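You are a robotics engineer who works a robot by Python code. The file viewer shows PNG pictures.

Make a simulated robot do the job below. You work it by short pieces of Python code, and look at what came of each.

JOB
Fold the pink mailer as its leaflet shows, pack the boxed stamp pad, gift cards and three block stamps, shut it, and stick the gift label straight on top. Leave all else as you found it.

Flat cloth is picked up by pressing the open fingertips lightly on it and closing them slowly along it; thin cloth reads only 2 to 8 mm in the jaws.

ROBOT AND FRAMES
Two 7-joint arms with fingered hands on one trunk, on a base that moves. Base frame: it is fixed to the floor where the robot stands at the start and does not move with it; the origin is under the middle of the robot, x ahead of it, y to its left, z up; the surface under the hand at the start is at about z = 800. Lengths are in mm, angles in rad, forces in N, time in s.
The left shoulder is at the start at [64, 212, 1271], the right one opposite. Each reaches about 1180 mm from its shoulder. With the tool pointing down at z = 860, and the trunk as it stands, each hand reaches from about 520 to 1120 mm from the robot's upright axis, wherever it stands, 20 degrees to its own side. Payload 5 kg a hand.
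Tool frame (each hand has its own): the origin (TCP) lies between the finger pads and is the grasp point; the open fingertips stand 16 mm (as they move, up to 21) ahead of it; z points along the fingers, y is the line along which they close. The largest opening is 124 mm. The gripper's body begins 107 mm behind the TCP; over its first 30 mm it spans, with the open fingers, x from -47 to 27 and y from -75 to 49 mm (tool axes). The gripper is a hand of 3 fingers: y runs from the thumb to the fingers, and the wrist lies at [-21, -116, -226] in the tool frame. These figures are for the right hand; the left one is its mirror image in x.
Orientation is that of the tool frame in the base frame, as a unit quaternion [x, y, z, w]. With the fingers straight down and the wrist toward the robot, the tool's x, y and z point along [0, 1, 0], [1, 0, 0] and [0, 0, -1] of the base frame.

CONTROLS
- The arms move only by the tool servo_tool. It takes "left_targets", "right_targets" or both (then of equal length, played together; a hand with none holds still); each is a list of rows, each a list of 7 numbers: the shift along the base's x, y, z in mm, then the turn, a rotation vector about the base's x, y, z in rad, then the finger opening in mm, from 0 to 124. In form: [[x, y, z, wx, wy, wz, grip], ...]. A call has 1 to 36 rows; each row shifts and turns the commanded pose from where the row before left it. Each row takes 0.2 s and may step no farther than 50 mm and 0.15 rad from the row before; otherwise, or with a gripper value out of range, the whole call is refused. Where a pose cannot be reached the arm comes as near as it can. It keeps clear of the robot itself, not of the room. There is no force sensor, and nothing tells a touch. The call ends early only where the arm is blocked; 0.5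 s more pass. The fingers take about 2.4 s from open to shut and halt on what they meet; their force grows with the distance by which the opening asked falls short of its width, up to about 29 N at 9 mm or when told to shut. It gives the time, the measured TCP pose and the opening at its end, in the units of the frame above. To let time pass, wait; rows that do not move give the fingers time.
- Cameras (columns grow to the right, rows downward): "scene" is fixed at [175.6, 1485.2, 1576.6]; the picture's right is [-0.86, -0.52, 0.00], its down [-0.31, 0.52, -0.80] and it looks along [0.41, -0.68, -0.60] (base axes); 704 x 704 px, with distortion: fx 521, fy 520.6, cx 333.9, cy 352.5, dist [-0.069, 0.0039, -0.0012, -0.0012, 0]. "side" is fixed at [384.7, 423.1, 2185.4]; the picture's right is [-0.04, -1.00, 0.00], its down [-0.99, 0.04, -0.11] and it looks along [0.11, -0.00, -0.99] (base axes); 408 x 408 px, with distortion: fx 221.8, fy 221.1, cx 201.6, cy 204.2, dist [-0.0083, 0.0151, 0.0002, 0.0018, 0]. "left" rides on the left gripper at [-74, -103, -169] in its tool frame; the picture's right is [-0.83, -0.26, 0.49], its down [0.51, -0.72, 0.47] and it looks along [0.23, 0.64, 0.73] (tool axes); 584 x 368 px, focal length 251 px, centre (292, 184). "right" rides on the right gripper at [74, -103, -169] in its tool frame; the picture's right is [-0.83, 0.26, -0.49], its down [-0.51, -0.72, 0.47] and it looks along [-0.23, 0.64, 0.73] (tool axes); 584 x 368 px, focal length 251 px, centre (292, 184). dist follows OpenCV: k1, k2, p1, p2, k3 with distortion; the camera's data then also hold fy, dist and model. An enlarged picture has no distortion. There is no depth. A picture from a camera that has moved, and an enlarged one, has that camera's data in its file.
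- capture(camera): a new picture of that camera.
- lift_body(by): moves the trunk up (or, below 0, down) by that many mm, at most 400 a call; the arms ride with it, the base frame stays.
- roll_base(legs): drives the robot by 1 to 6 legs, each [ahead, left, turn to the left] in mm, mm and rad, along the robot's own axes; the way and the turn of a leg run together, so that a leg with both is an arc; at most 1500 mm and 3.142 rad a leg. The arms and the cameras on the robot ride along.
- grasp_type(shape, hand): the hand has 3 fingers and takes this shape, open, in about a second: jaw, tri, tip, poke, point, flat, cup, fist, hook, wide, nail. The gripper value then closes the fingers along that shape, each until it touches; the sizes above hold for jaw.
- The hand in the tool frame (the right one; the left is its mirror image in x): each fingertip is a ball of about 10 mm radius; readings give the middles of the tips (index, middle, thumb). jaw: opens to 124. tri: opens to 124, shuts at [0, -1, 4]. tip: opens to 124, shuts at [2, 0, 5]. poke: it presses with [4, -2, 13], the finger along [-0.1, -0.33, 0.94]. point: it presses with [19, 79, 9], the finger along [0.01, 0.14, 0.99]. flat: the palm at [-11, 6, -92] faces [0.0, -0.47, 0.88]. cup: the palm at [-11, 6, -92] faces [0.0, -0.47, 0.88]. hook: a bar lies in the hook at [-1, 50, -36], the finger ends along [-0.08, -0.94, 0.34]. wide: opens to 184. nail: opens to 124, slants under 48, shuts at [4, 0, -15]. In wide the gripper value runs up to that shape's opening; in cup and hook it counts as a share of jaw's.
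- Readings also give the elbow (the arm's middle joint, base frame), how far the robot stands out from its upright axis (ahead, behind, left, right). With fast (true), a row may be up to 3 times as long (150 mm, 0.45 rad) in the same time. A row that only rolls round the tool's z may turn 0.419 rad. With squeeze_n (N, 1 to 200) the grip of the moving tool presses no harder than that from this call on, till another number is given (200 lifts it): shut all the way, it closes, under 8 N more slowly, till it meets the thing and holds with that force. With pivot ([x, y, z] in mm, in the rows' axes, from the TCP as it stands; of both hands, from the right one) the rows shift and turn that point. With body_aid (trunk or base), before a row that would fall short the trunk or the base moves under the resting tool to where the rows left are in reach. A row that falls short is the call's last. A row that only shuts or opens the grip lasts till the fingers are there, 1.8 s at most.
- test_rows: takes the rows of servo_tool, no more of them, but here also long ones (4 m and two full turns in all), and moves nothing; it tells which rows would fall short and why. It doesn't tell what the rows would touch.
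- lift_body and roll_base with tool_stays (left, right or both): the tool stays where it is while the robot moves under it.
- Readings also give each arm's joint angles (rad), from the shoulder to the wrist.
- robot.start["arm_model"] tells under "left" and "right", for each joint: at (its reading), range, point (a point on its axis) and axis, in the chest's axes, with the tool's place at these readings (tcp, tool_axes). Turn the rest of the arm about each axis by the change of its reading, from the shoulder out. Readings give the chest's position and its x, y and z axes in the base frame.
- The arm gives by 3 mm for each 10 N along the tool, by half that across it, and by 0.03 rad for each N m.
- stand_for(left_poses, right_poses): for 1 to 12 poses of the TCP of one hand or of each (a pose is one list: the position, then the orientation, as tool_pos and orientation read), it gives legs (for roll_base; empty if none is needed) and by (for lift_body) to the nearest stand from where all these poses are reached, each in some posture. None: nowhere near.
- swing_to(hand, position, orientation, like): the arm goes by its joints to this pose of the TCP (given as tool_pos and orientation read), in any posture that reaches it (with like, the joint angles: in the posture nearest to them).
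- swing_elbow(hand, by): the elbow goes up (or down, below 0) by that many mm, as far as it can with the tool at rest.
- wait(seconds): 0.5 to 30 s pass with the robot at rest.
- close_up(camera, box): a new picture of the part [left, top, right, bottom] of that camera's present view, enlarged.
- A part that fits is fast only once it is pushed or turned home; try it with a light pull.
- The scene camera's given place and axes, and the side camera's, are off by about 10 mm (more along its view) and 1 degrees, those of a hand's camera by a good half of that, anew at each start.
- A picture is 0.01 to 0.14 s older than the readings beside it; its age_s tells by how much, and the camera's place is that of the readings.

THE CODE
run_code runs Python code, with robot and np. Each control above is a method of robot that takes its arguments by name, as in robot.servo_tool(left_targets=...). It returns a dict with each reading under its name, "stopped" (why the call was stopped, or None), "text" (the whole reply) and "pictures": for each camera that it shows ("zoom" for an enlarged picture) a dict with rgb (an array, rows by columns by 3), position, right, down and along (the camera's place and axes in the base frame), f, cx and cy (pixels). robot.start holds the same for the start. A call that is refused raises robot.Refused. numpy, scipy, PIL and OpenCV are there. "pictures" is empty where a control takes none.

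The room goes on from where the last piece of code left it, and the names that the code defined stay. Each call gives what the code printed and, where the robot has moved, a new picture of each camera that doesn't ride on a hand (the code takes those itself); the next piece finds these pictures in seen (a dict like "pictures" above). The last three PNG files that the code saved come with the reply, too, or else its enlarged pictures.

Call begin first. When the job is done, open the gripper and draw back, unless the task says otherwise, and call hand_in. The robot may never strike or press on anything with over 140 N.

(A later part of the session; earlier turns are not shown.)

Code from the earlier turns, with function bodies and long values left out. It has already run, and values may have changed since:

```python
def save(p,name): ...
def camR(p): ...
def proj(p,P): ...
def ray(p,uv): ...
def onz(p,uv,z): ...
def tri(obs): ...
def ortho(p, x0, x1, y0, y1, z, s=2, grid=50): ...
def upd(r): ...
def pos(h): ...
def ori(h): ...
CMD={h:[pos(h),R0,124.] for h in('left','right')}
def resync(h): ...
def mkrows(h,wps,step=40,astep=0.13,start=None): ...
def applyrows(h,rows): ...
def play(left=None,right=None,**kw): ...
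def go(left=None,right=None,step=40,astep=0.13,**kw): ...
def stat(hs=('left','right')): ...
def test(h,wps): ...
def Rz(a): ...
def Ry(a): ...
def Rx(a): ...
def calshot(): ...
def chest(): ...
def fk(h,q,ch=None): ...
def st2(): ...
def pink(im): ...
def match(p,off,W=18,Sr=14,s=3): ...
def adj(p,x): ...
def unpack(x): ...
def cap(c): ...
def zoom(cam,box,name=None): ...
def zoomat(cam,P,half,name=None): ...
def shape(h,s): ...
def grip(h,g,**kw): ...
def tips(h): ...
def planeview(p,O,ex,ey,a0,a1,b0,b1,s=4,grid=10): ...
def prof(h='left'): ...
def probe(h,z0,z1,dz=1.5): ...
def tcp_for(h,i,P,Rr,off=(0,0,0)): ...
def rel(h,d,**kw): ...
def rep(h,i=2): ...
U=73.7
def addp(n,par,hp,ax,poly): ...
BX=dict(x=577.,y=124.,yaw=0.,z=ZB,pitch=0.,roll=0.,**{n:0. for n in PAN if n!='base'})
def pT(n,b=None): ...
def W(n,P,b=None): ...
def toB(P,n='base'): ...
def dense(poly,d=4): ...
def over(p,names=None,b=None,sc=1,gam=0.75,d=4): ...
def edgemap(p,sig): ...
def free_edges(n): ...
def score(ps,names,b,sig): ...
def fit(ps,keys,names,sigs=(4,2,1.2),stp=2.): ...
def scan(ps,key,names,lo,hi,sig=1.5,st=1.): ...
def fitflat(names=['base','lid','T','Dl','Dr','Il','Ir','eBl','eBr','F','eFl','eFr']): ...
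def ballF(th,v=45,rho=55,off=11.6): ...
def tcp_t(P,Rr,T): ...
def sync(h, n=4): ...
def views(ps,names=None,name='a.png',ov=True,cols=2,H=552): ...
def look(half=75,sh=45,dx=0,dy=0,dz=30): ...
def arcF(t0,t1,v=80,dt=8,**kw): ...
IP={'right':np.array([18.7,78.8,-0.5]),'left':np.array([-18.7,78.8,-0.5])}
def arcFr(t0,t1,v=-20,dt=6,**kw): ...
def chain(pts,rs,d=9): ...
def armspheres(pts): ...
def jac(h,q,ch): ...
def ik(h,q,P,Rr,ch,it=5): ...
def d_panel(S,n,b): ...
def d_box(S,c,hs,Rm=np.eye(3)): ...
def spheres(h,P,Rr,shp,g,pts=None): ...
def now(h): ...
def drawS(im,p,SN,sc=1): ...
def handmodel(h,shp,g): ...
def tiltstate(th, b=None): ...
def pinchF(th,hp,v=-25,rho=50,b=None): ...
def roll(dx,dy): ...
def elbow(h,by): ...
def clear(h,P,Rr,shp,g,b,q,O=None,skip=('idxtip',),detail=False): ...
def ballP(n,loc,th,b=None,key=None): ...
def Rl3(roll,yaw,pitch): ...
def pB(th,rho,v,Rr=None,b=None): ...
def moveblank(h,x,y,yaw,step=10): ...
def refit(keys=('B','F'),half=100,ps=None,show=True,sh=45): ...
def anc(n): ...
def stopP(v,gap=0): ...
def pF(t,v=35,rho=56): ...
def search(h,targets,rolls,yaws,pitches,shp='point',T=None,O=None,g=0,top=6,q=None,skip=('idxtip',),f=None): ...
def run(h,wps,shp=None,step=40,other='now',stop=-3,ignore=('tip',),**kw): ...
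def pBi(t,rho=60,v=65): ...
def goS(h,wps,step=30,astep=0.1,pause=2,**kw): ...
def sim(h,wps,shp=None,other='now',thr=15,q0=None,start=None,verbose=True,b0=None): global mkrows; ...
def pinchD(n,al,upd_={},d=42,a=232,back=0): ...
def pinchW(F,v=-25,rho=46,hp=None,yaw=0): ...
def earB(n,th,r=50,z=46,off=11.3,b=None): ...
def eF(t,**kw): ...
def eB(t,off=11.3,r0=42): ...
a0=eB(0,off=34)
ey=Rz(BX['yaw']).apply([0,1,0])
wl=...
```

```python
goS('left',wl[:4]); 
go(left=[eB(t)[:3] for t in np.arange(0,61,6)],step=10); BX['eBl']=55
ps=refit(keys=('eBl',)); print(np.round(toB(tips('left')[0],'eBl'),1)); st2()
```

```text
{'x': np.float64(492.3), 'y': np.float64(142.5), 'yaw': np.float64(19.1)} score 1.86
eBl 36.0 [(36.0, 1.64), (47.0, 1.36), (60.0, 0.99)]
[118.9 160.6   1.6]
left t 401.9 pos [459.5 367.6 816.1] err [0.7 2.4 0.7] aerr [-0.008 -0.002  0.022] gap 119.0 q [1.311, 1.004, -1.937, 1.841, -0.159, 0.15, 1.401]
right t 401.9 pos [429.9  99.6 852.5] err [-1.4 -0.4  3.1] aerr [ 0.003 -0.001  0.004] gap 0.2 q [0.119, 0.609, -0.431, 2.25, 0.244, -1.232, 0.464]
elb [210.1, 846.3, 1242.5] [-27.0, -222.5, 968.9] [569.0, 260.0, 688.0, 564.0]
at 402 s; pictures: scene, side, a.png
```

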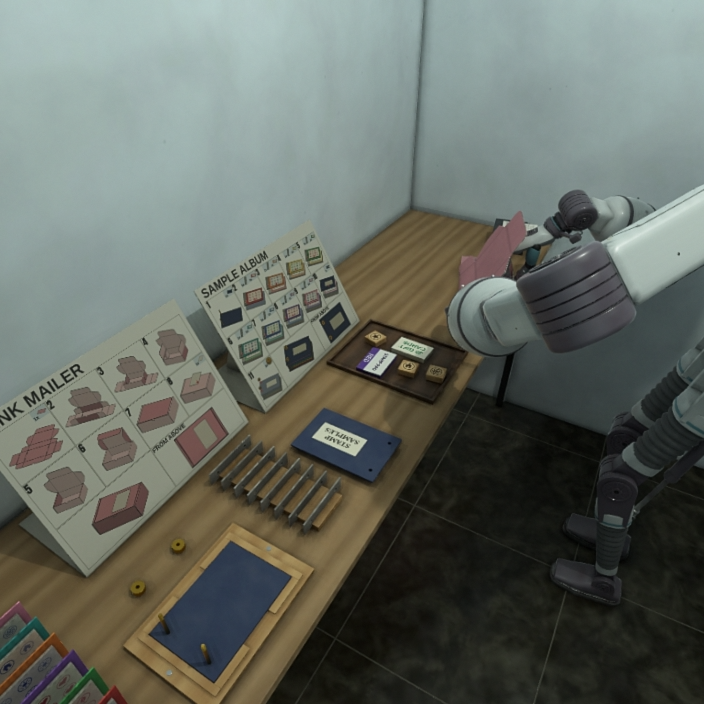

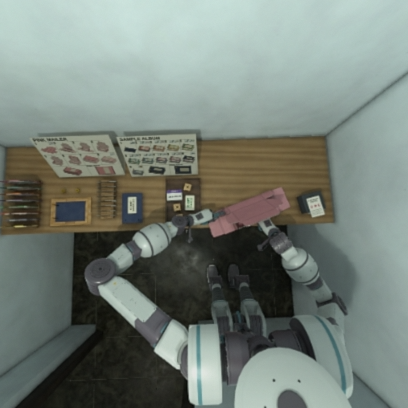

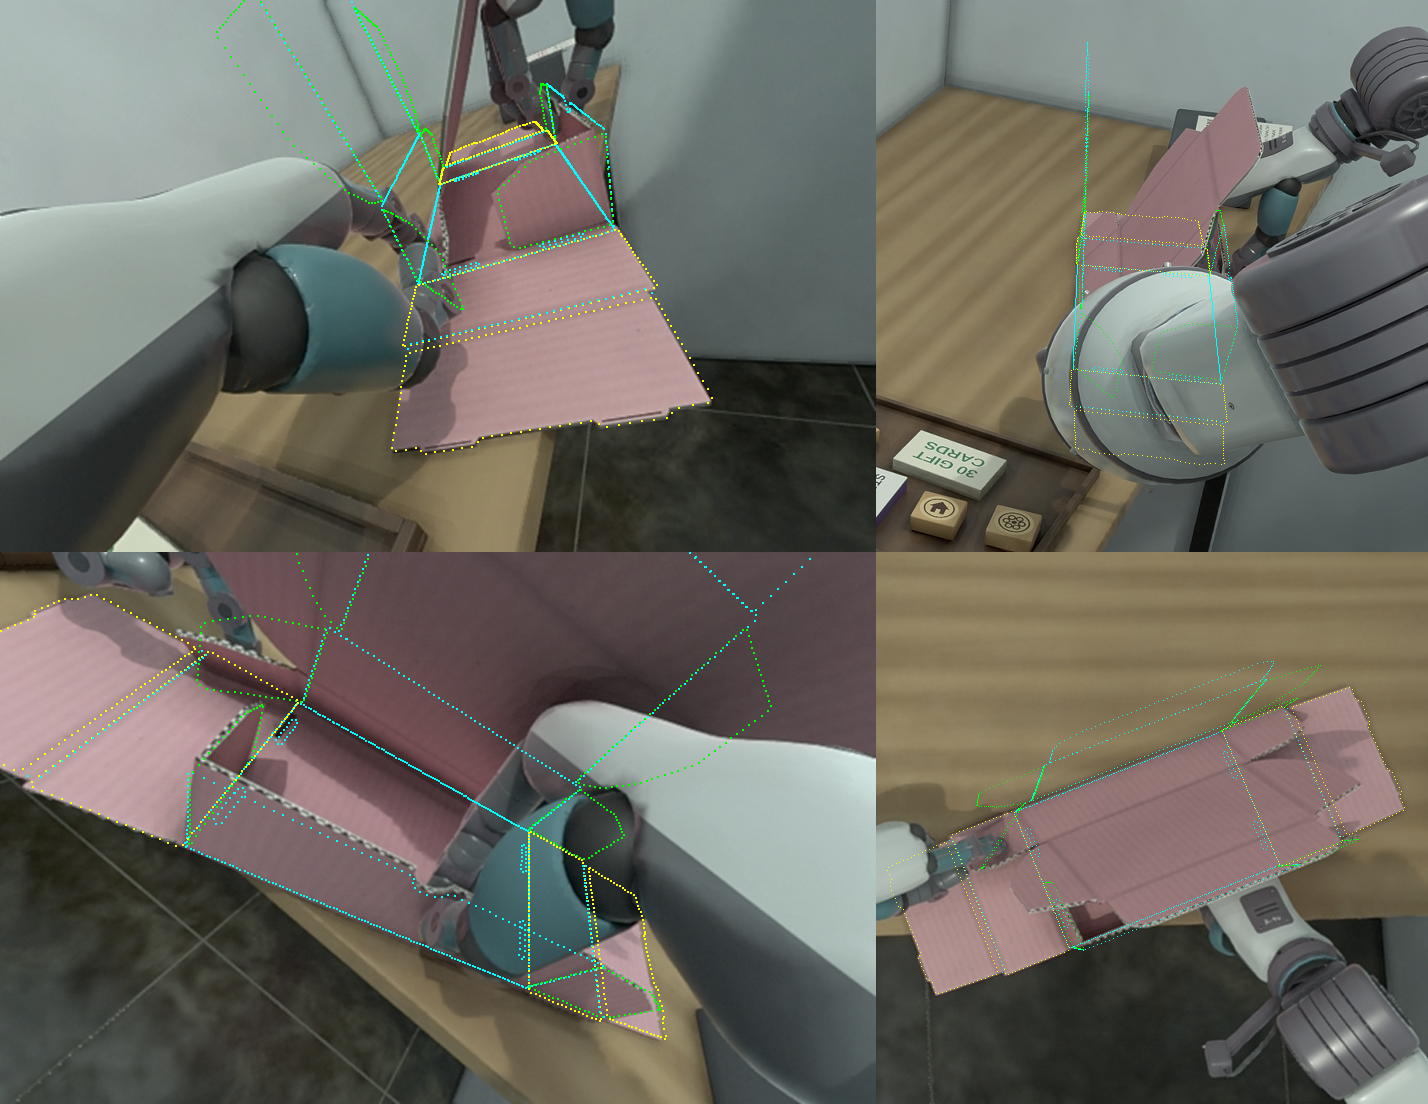

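```python
BXs=dict(BX); BX.update(x=495.9,y=144.0,yaw=19.2)
go(left=[eB(t)[:3] for t in np.arange(54,-1,-9)]+[eB(0,off=36)[:3]],step=10)
BX.update(B=98,eBl=0,lid=-4)
ps=look(half=100,dz=80,sh=50)
fit(ps,['x','y','yaw'],['base','Il','Ir','Sl','Sr']); scan(ps,'B',['eBr'],75,125); scan(ps,'lid',['lid','T','Dr'],-25,20); scan(ps,'eBl',['eBl'],-20,50);scan(ps,'F',['F','eFl','eFr'],70,100); views(ps); st2()
```

```text
{'x': np.float64(497.2), 'y': np.float64(140.4), 'yaw': np.float64(15.8)} score 2.445
B 97.0 [(97.0, 1.98), (103.0, 1.8), (105.0, 1.75)]
lid -4.0 [(-4.0, 1.8), (-16.0, 0.56), (-22.0, 0.52)]
eBl 4.0 [(4.0, 2.43), (-2.0, 1.98), (-5.0, 1.92)]
F 88.0 [(88.0, 2.02), (97.0, 1.66)]
left t 404.3 pos [540.6 397.2 813.3] err [ 1.6 -0.8  0.6] aerr [-0.    -0.002  0.007] gap 0.0 q [1.377, 0.888, -1.948, 1.525, -0.182, 0.534, 1.396]
right t 404.3 pos [431.  101.7 850.7] err [-0.3  1.7  1.3] aerr [ 0.002 -0.002  0.004] gap 0.2 q [0.117, 0.606, -0.435, 2.246, 0.236, -1.229, 0.466]
elb [261.8, 813.5, 1245.4] [-26.8, -223.5, 966.6] [658.0, 260.0, 652.0, 562.0]
at 404 s; pictures: scene, side, a.png
```

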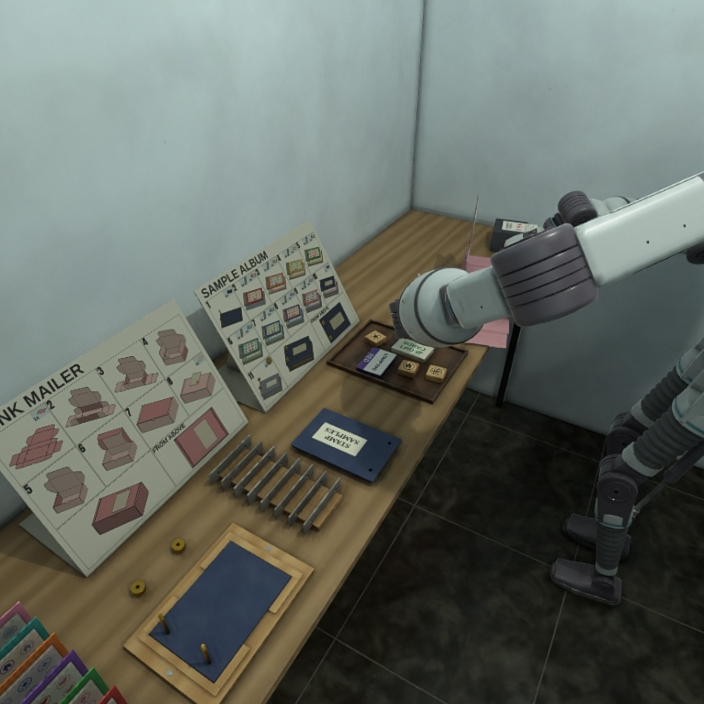

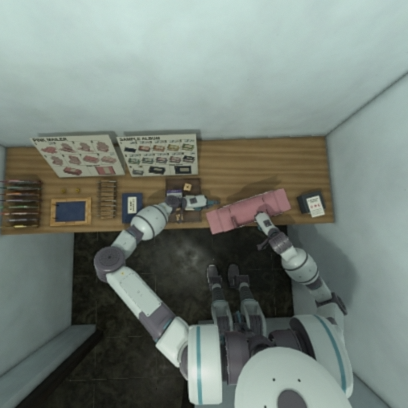

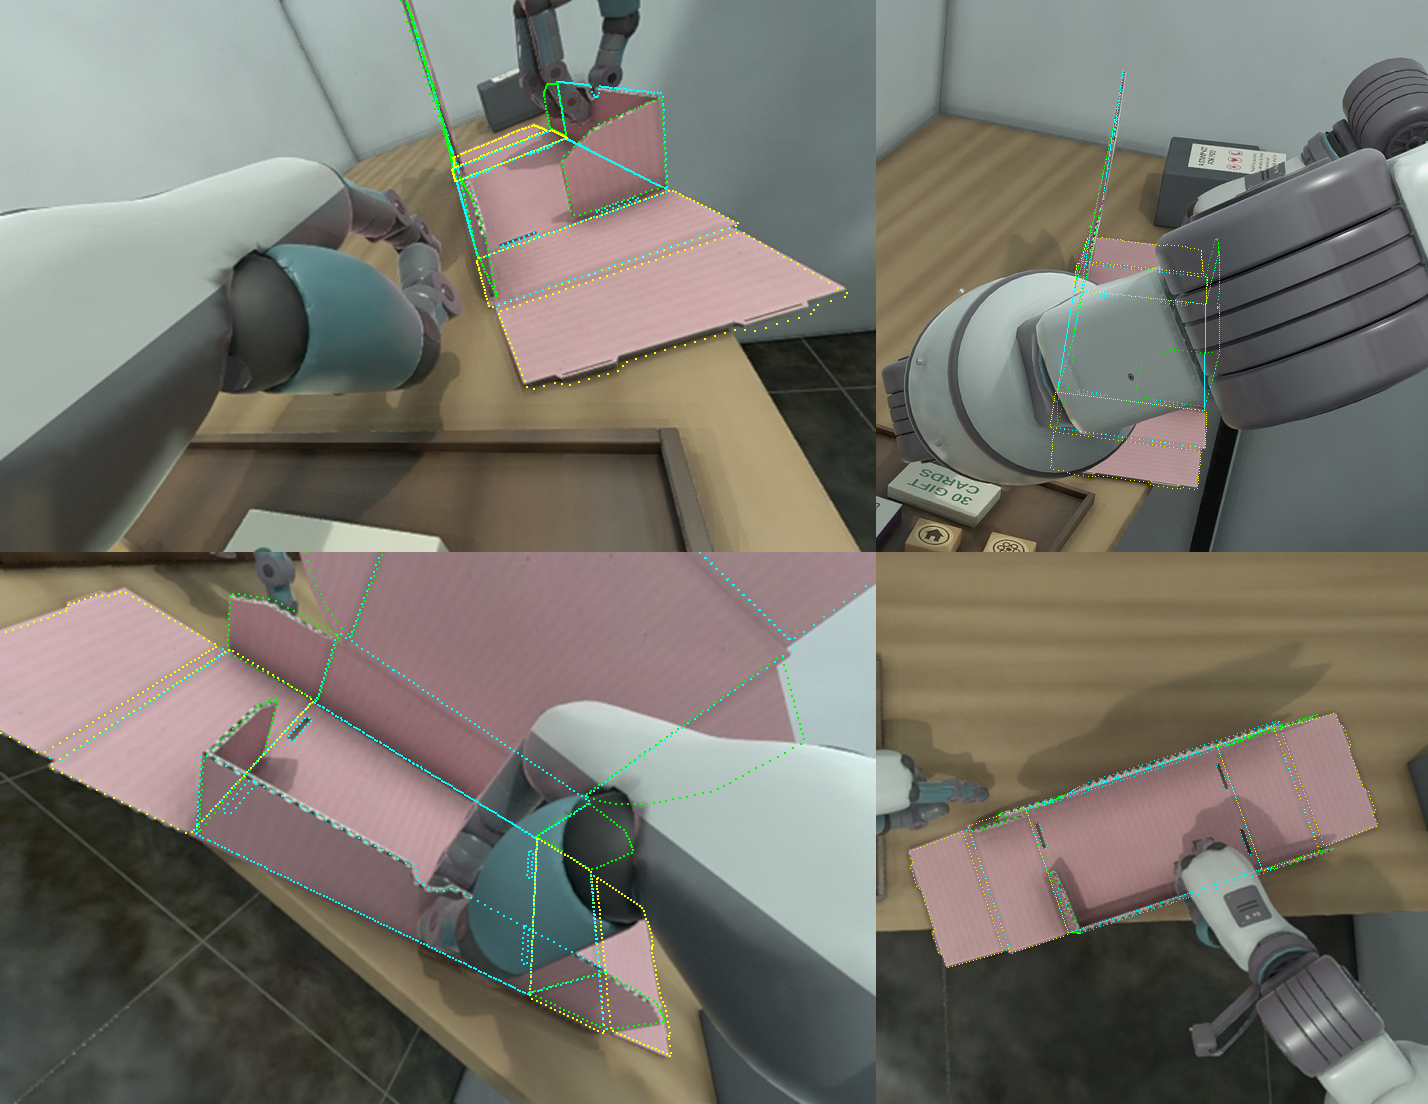

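```python
O=now('right')
search('left',[(ballP('B',[U+56,80,10],t),{**BX,'B':min(t,97)}) for t in (125,97,70)],(-15,0),(-75,-60,-45,-30),(-25,-10,5),O=O)
print()
search('left',[(earB('eBl',t,z=15,r=52),{**BX,'eBl':t,'B':88}) for t in (0,45,90,125)],(5,15,25),(-100,-88,-75),(-12,-5,3),O=O)
```

```text
(1.5, -15, -45, 5, 'eFl', 'th')
(1.0, 0, -45, -10, 'eFl', 'thtip')
(-0.2, -15, -30, 5, 'eFl', 'th')
(-0.8, -15, -60, -10, 'eFl', 'thtip')
(-1.2, 0, -30, 5, 'lid', 'idx')
(-1.3, -15, -60, -25, 'eFl', 'thtip')

(2.9, 25, -75, -12, 'eBl', 'idx')
(1.8, 25, -88, -12, 'eBl', 'idx')
(0.4, 15, -75, -5, 'Dl', 'palm')
(0.1, 15, -75, -12, 'eBl', 'idx')
(-0.9, 5, -88, -5, 'eBl', 'idx')
(-1.0, 5, -88, -12, 'eBl', 'idx')
at 404 s; pictures: none, as the robot has not moved
```

```python
search('left',[(ballP('B',[U+52,118,10],t),{**BX,'B':min(t,97)}) for t in (125,97,70)],(-15,0),(-75,-60,-45),(-35,-25,-10),O=O)
RI=Rl3(-15,-62,-25)
def pBi(t,rho=52,v=118): return (tcp_t(ballP('B',[U+rho,v,10],t),RI,IP['left']),RI,0,{'B':min(t,97)})
ey=Rz(BX['yaw']).apply([0,1,0]); ex=Rz(BX['yaw']).apply([1,0,0])
wl=[(CMD['left'][0]+ey*75+[0,0,35],None,0),(pBi(125)[0]+ey*110+[0,0,35],RI,0),(pBi(125)[0]+ey*40+[0,0,5],RI,0),pBi(125),pBi(97),pBi(72)]
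s=sim('left',wl); print(test('left',[w[:3] for w in wl])[:100])
```

```text
(6.8, -15, -45, -25, 'eBl', 'idx')
(4.8, 0, -45, -35, 'eBl', 'idx')
(4.7, -15, -45, -10, 'eBl', 'idx')
(4.2, -15, -60, -25, 'eBl', 'idx')
(3.2, 0, -45, -25, 'eBl', 'idx')
(3.0, -15, -60, -10, 'eBl', 'idx')
0 elb [ 217  854 1277] q [ 1.4  1.  -2.   1.6 -0.2  0.6  1.4]  
1 elb [ -22  869 1117] q [ 0.1  1.1 -0.7  2.1 -0.2 -0.1  0.7]  
2 elb [  12  828 1064] q [ 0.3  0.9 -0.8  2.  -0.2 -0.2  0.7]  
3 elb [  33  804 1043] q [ 0.3  0.9 -0.9  2.  -0.2 -0.3  0.6]  
4 elb [  53  811 1054] q [ 0.4  0.9 -0.9  2.  -0.1 -0.3  0.6]  idxtip/eBl:-1 idxtip/B:1 idx/eBl:4 mid/eBl:5 idxtip/Dl:11 idx/Dl:11 idx/B:11 idxtip/lid:13
5 elb [  70  811 1061] q [ 0.4  0.9 -1.   1.9 -0.1 -0.2  0.6]  idxtip/eBl:-1 idxtip/B:1 mid/eBl:5 idx/eBl:6 idxtip/lid:13 idxtip/Dl:13 idx/B:13 idx/Dl:14
every row is in reach
left fingertips at the last pose, as now bent (base frame): [[542.0, 276.0, 85
at 404 s; pictures: scene, side
```

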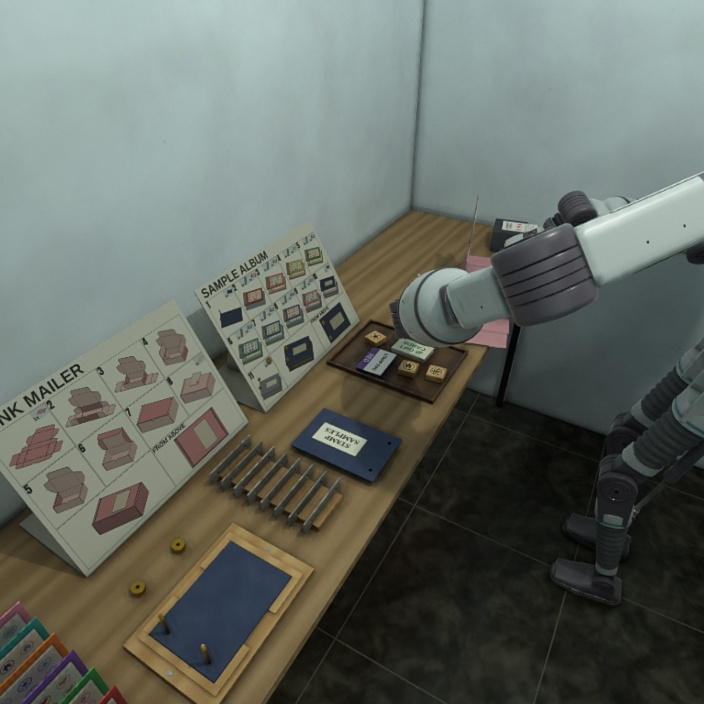

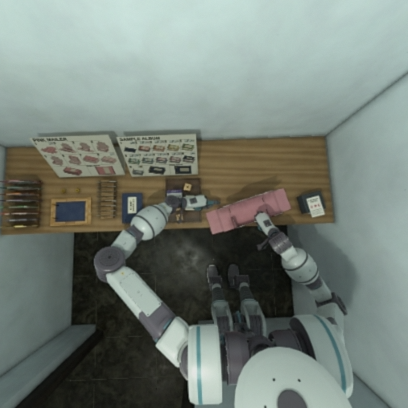

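```python
goS('left',wl[:4]); go(left=[pBi(t)[:3] for t in (105,97,85,76,68)],step=6); BX['B']=72
def fitB(ps):
    fit(ps,['x','y','yaw'],['base','Il','Ir','Sl','Sr']); scan(ps,'B',['eBr'],BX['B']-20,BX['B']+20); scan(ps,'lid',['lid','T','Dr'],-25,20)
ps=look(half=100,dz=80,sh=50); fitB(ps)
go(left=[pBi(t)[:3] for t in (80,95,115)],step=6); BX['B']=86
ps=look(half=100,dz=80,sh=50); fitB(ps); scan(ps,'eBl',['eBl'],-20,30); views(ps)
```

```text
{'x': np.float64(501.5), 'y': np.float64(140.4), 'yaw': np.float64(9.7)} score 2.249
B 82.0 [(82.0, 1.78), (89.0, 1.32)]
lid -5.0 [(-5.0, 2.03), (18.0, 0.7), (16.0, 0.69)]
{'x': np.float64(501.6), 'y': np.float64(139.3), 'yaw': np.float64(9.0)} score 2.273
B 85.0 [(85.0, 1.71), (99.0, 1.29)]
lid -6.0 [(-6.0, 1.97), (15.0, 0.74), (17.0, 0.73)]
eBl -1.0 [(-1.0, 1.92), (11.0, 1.6), (-15.0, 1.47)]
at 415 s; pictures: scene, side, a.png
```

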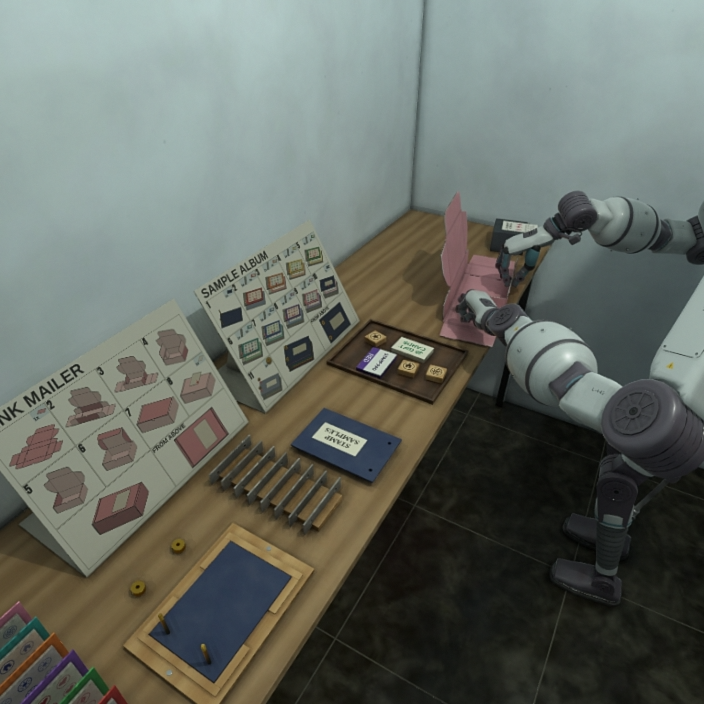

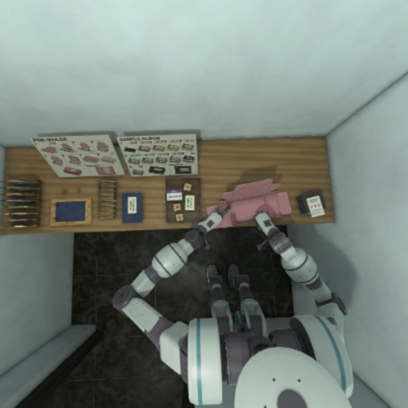

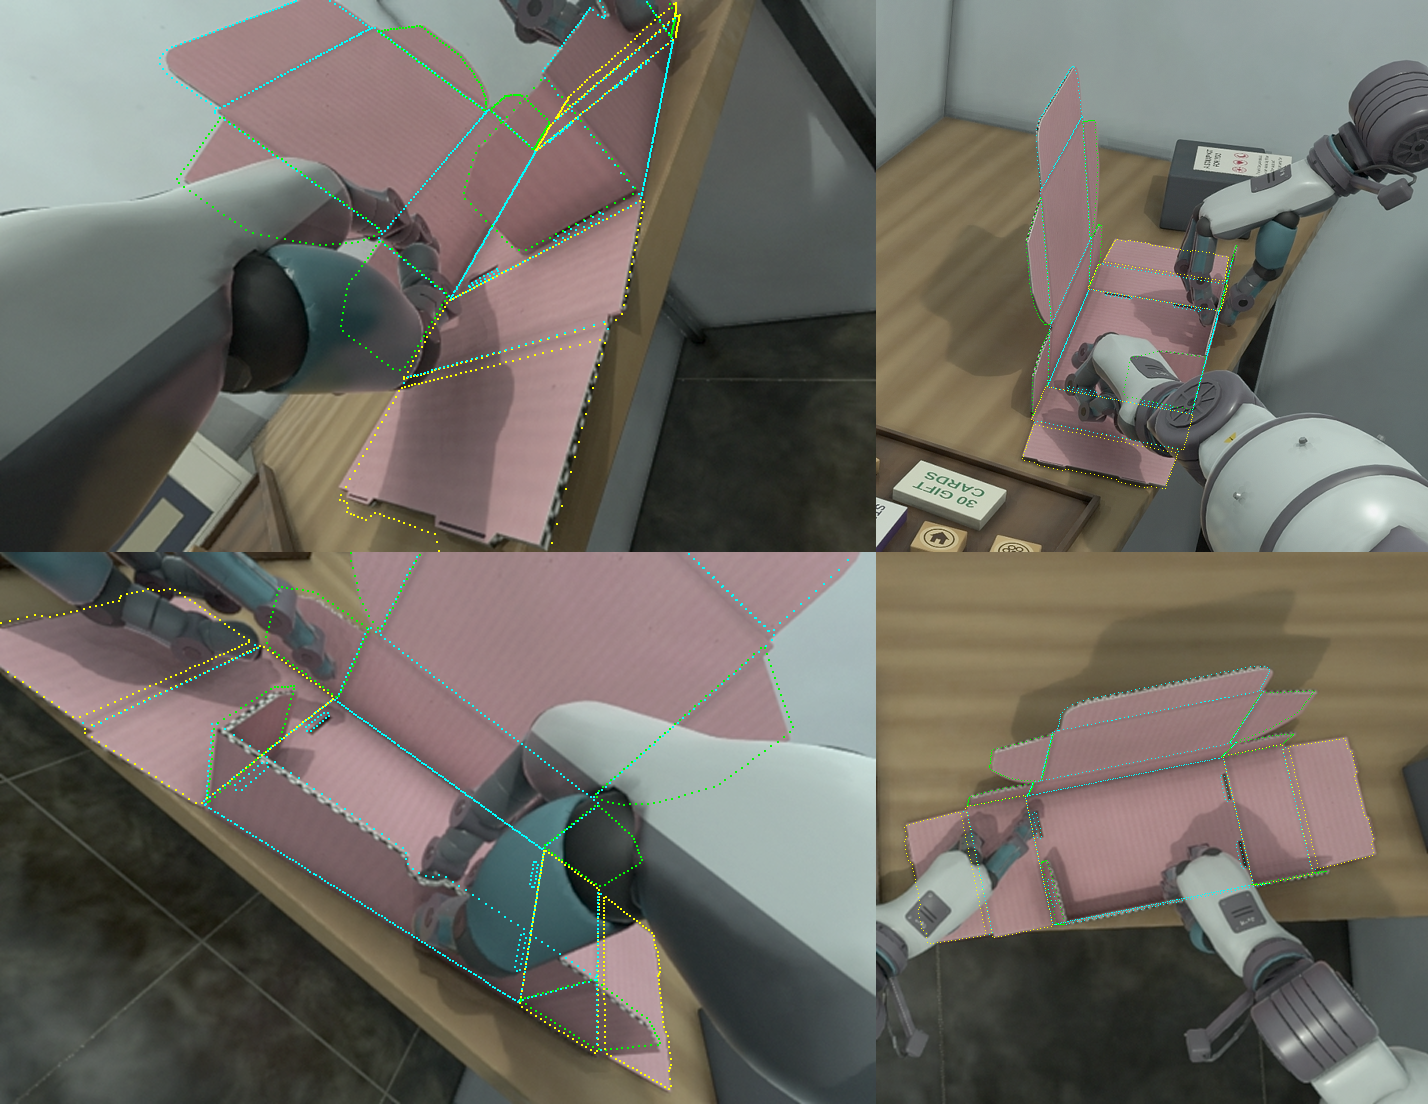

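```python
def eB(t,off=11.3,r0=46):
    tt=np.clip(t,0,130); Rr=Rl3(20-tt*0.05,-86+tt*0.09,-8); return (tcp_t(earB('eBl',t,r=r0+tt*0.11,z=17,off=off),Rr,IP['left']),Rr,0,{'eBl':max(t,0)})
a0=eB(0,off=34); ey=Rz(BX['yaw']).apply([0,1,0]); ex=Rz(BX['yaw']).apply([1,0,0])
wl=[(CMD['left'][0]+ey*115+[0,0,35],None,0),(a0[0]+ey*85+[0,0,65],a0[1],0),(a0[0]+ey*5+[0,0,25]+ex*8,a0[1],0),a0]+[eB(t) for t in (0,30,60,90,122)]
s=sim('left',wl); print(test('left',[w[:3] for w in wl])[:100])
```

```text
0 elb [  10  872 1126] q [ 0.3  1.1 -0.8  2.  -0.1 -0.1  0.7]  
1 elb [ 346  742 1384] q [ 1.8  0.7 -2.6  1.4  0.   0.8  1.5]  
2 elb [ 380  688 1346] q [ 1.7  0.5 -2.5  1.3  0.1  0.8  1.5]  
3 elb [ 381  683 1327] q [ 1.7  0.5 -2.5  1.3  0.1  0.7  1.5]  idxtip/table:6
4 elb [ 375  695 1335] q [ 1.7  0.6 -2.5  1.4  0.1  0.7  1.5]  idxtip/eBl:-0 idx/eBl:5 idxtip/table:7 thtip/eBl:9 idxtip/Sl:9
5 elb [ 363  717 1350] q [ 1.8  0.6 -2.5  1.5  0.1  0.5  1.5]  idxtip/eBl:-1 idx/eBl:5 idxtip/Sl:7 idxtip/table:8 thtip/eBl:12
6 elb [ 357  727 1360] q [ 1.8  0.6 -2.5  1.6  0.1  0.4  1.5]  idxtip/eBl:-1 idx/eBl:6 idxtip/Sl:9 idxtip/table:11
7 elb [ 358  725 1362] q [ 1.8  0.6 -2.5  1.7  0.1  0.3  1.5]  idxtip/eBl:-1 idx/eBl:5 idxtip/Sl:11 idxtip/table:12 idxtip/base:13 idxtip/eFl:14
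8 elb [ 367  711 1359] q [ 1.8  0.6 -2.5  1.7  0.1  0.1  1.5]  idxtip/eBl:-1 idx/eBl:3 thtip/eFl:10 idxtip/base:12 idxtip/Sl:12 idxtip/eFl:13 idxtip/table:13
every row is in reach
left fingertips at the last pose, as now bent (base frame): [[506.0, 232.0, 82
at 415 s; pictures: scene, side
```

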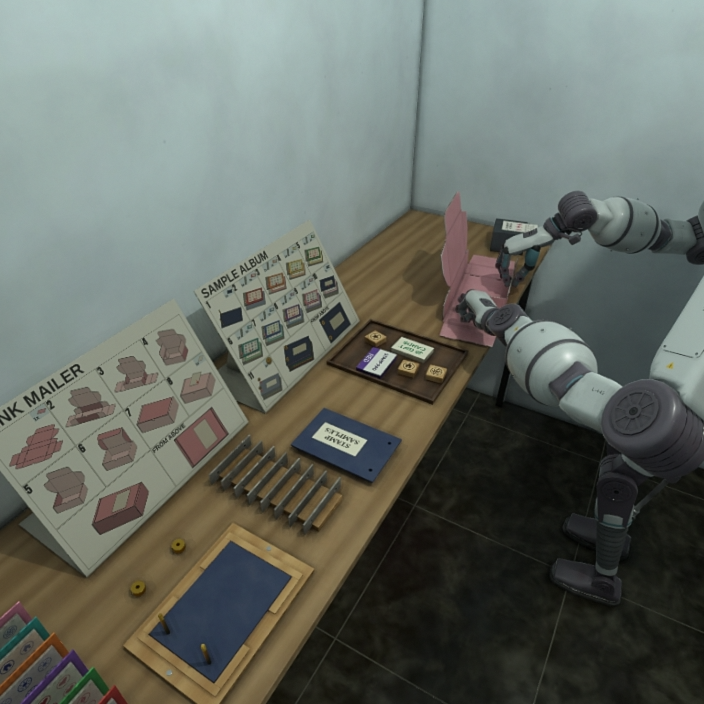

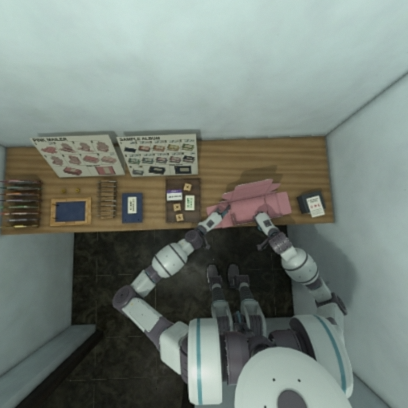

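```python
goS('left',wl[:4]); 
go(left=[eB(t)[:3] for t in np.arange(0,37,6)],step=10); BX['eBl']=30
ps=look(half=100,dz=80,sh=50); fitB(ps); scan(ps,'eBl',['eBl'],0,60); views(ps); print(np.round(toB(tips('left')[0],'eBl'),1)); st2()
```

```text
{'x': np.float64(497.7), 'y': np.float64(141.8), 'yaw': np.float64(15.8)} score 2.662
B 96.0 [(96.0, 1.3), (85.0, 0.99)]
lid -13.0 [(-13.0, 1.21), (0.0, 0.94), (-2.0, 0.89)]
eBl 5.0 [(5.0, 2.53), (54.0, 0.65)]
[ 92.4 148.5  -9.9]
left t 423.3 pos [524.9 384.6 808.4] err [1.5 0.6 0.9] aerr [-0.002 -0.006  0.001] gap 119.0 q [1.639, 0.726, -2.264, 1.532, -0.351, 0.525, 1.775]
right t 423.3 pos [430.6 101.4 850.7] err [-0.7  1.4  1.3] aerr [0.002 0.001 0.001] gap 0.2 q [0.119, 0.606, -0.433, 2.248, 0.237, -1.23, 0.466]
elb [330.3, 761.5, 1309.4] [-27.3, -221.2, 965.0] [683.0, 260.0, 605.0, 562.0]
at 423 s; pictures: scene, side, a.png
```

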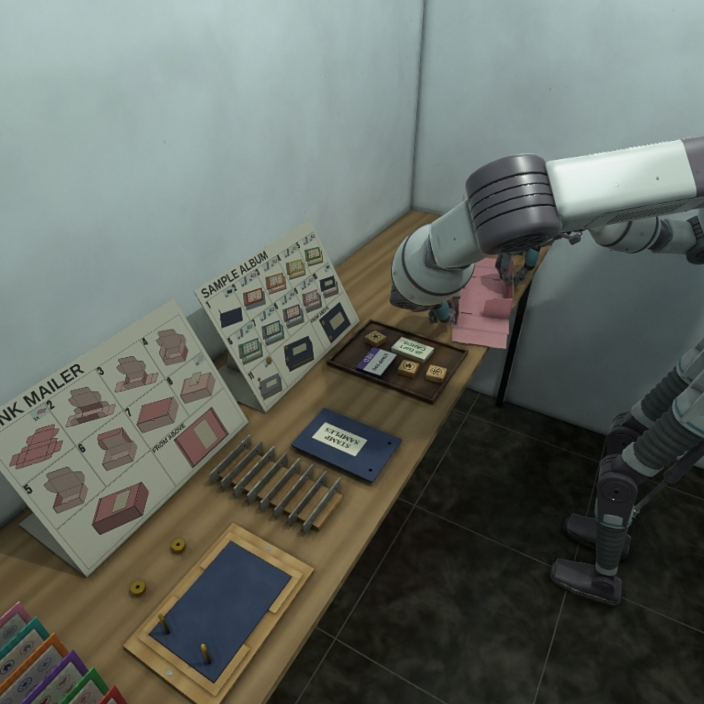

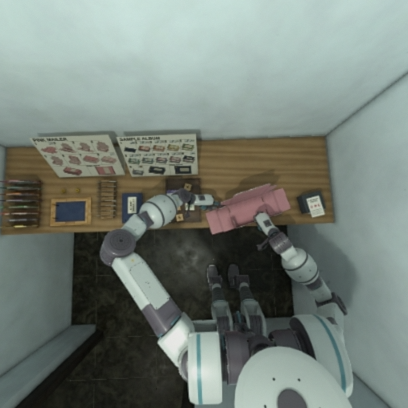

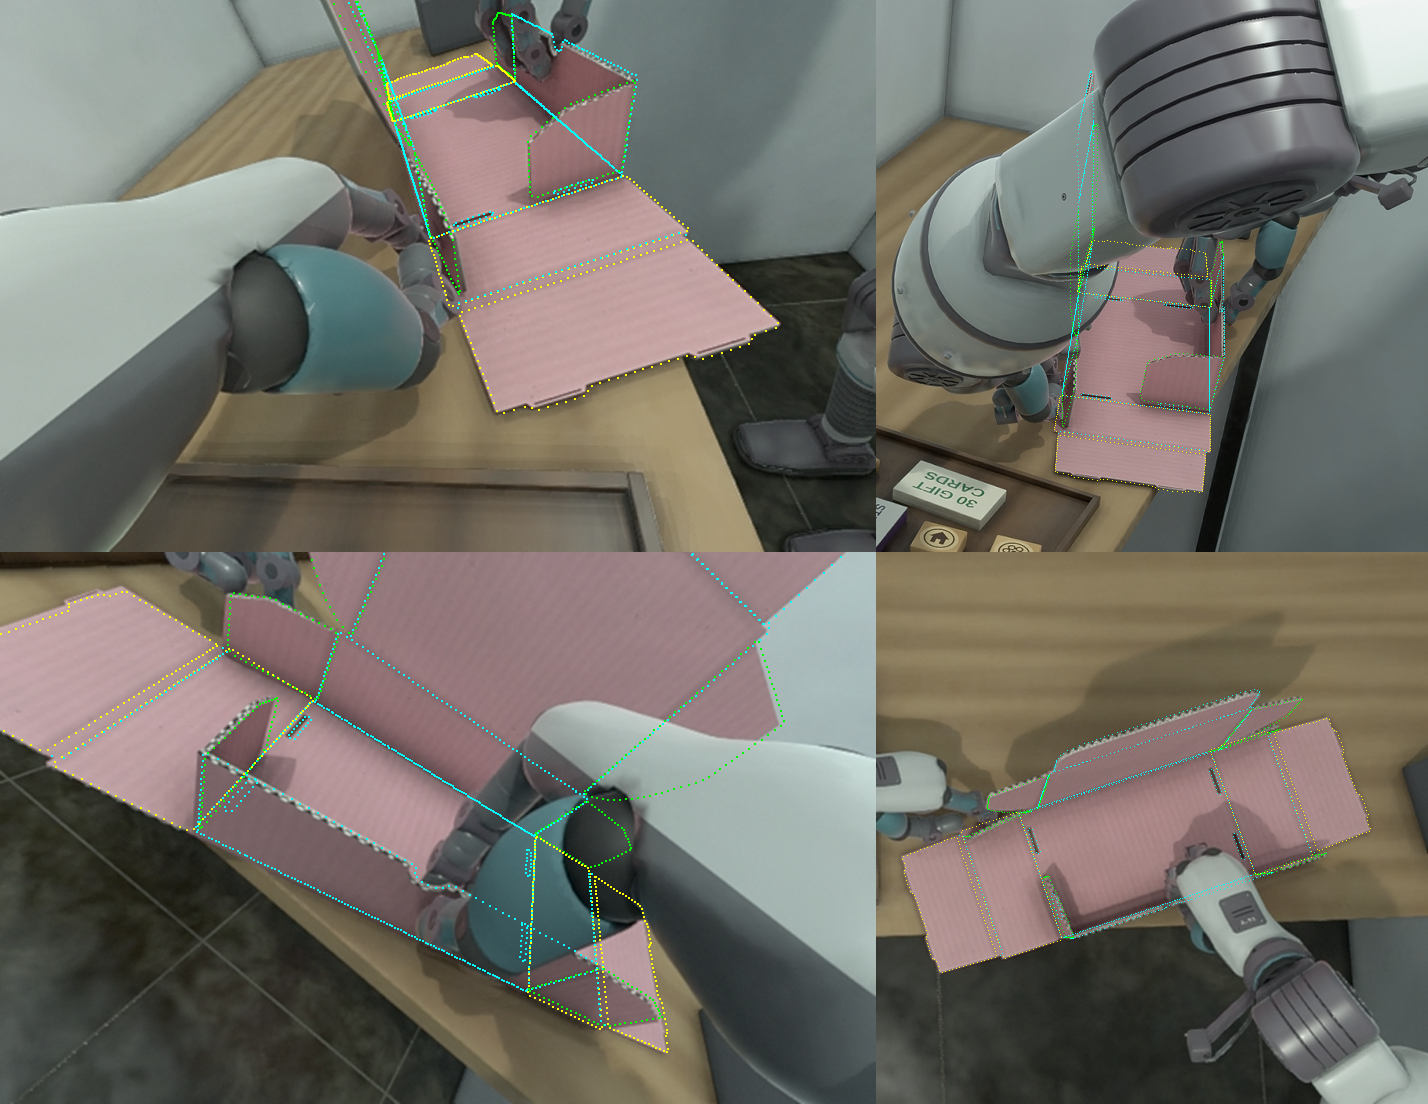

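```python
BX.update(B=91,lid=-7,eBl=6)
def eB(t,off=11.3,r0=50):
    tt=np.clip(t,0,130); Rr=Rl3(20-tt*0.05,-90+tt*0.11,-8); return (tcp_t(earB('eBl',t,r=r0+tt*0.07,z=17,off=off),Rr,IP['left']),Rr,0,{'eBl':max(t,0)})
go(left=[(CMD['left'][0]+Rz(BX['yaw']).apply([8,0,0]),),eB(6,off=18)[:3]],step=10)
go(left=[eB(t)[:3] for t in np.arange(6,43,6)],step=10); BX['eBl']=30
ps=look(half=100,dz=80,sh=50); fitB(ps); scan(ps,'eBl',['eBl'],0,60); views(ps); print(np.round(toB(tips('left')[0],'eBl'),1)); st2()
```

```text
{'x': np.float64(493.9), 'y': np.float64(143.7), 'yaw': np.float64(17.5)} score 2.418
B 96.0 [(96.0, 1.23), (100.0, 1.22), (102.0, 1.22)]
lid -12.0 [(-12.0, 1.27), (-2.0, 0.88), (3.0, 0.58)]
eBl 34.0 [(34.0, 2.69), (20.0, 1.54), (6.0, 1.39)]
[ 90.2 157.7 -11.3]
left t 426.3 pos [486.4 384.2 803.7] err [ 1.  -1.1 -0.5] aerr [-0.003 -0.003  0.005] gap 119.0 q [1.635, 0.796, -2.285, 1.662, -0.353, 0.389, 1.787]
right t 426.3 pos [430.6 100.2 851.5] err [-0.7  0.2  2.1] aerr [0.002 0.001 0.004] gap 0.2 q [0.12, 0.607, -0.435, 2.248, 0.239, -1.23, 0.464]
elb [308.4, 784.3, 1308.7] [-26.5, -221.5, 965.0] [631.0, 260.0, 631.0, 563.0]
at 426 s; pictures: scene, side, a.png
```

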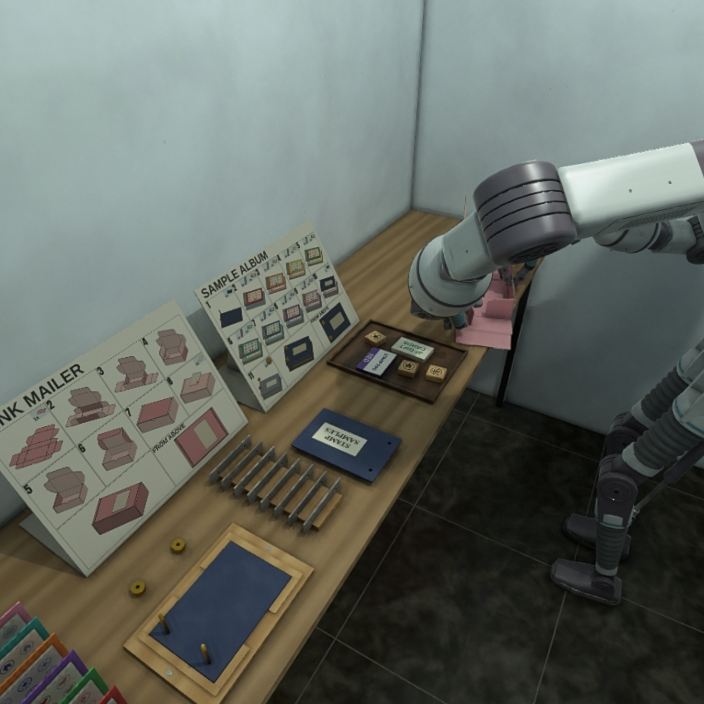

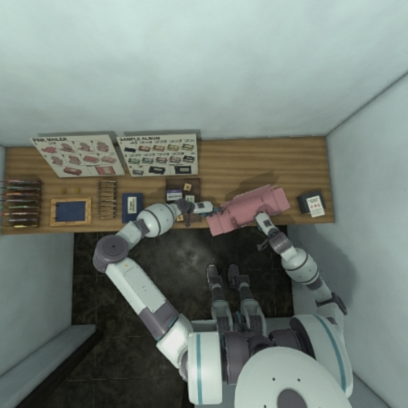

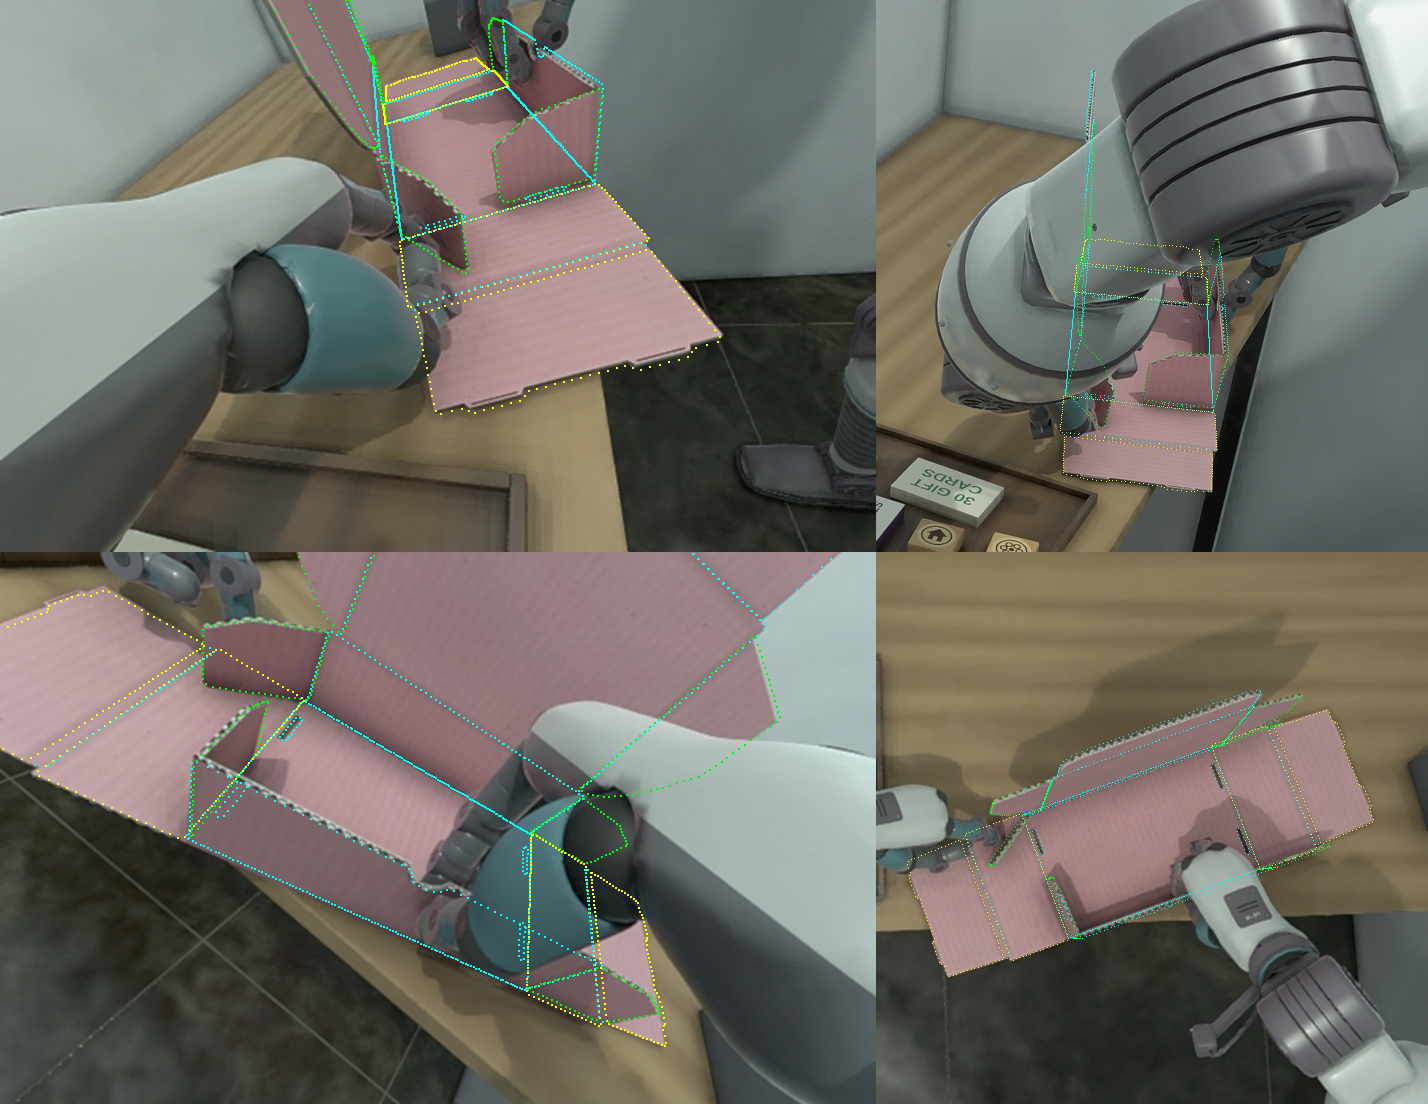

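```python
def fitB(ps,extra=()):
    fit(ps,['x','y','yaw'],['base','Il','Ir','Sl','Sr']); fit(ps,['B','lid']+list(extra),['lid','T','Dl','Dr','eBl','eBr'],sigs=(3,2,1.2))
BX.update(B=92,lid=-7)
go(left=[eB(t)[:3] for t in np.arange(42,91,6)],step=10); BX['eBl']=88
ps=look(half=100,dz=80,sh=50); fitB(ps); scan(ps,'eBl',['eBl'],50,120); print(np.round(toB(tips('left')[0],'eBl'),1))
go(left=[eB(t)[:3] for t in np.arange(96,123,6)],step=10); BX['eBl']=118
ps=look(half=100,dz=80,sh=50); fitB(ps); scan(ps,'eBl',['eBl'],80,140); views(ps); print(np.round(toB(tips('left')[0],'eBl'),1)); st2()
```

```text
{'x': np.float64(495.5), 'y': np.float64(142.7), 'yaw': np.float64(16.6)} score 2.344
{'B': np.float64(91.9), 'lid': np.float64(-8.7)} score 1.537
eBl 85.0 [(85.0, 2.48), (89.0, 2.41), (99.0, 2.16)]
[ 92.2 170.4  -8.9]
{'x': np.float64(497.3), 'y': np.float64(142.7), 'yaw': np.float64(13.7)} score 2.333
{'B': np.float64(92.6), 'lid': np.float64(-9.2)} score 1.303
eBl 113.0 [(113.0, 2.23), (118.0, 2.2), (116.0, 2.19)]
[ 92.4 177.1  -8.9]
left t 430.2 pos [460.8 310.8 806.9] err [ 0.7 -1.1  0.6] aerr [-0.002 -0.006 -0.004] gap 0.0 q [1.719, 0.675, -2.416, 1.848, -0.298, -0.01, 1.904]
right t 430.2 pos [431.1 100.3 851.4] err [-0.2  0.3  2. ] aerr [ 0.    -0.001  0.001] gap 0.2 q [0.119, 0.606, -0.433, 2.248, 0.236, -1.23, 0.468]
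elb [343.0, 742.2, 1335.2] [-28.0, -219.8, 966.1] [586.0, 260.0, 588.0, 562.0]
at 430 s; pictures: scene, side, a.png
```

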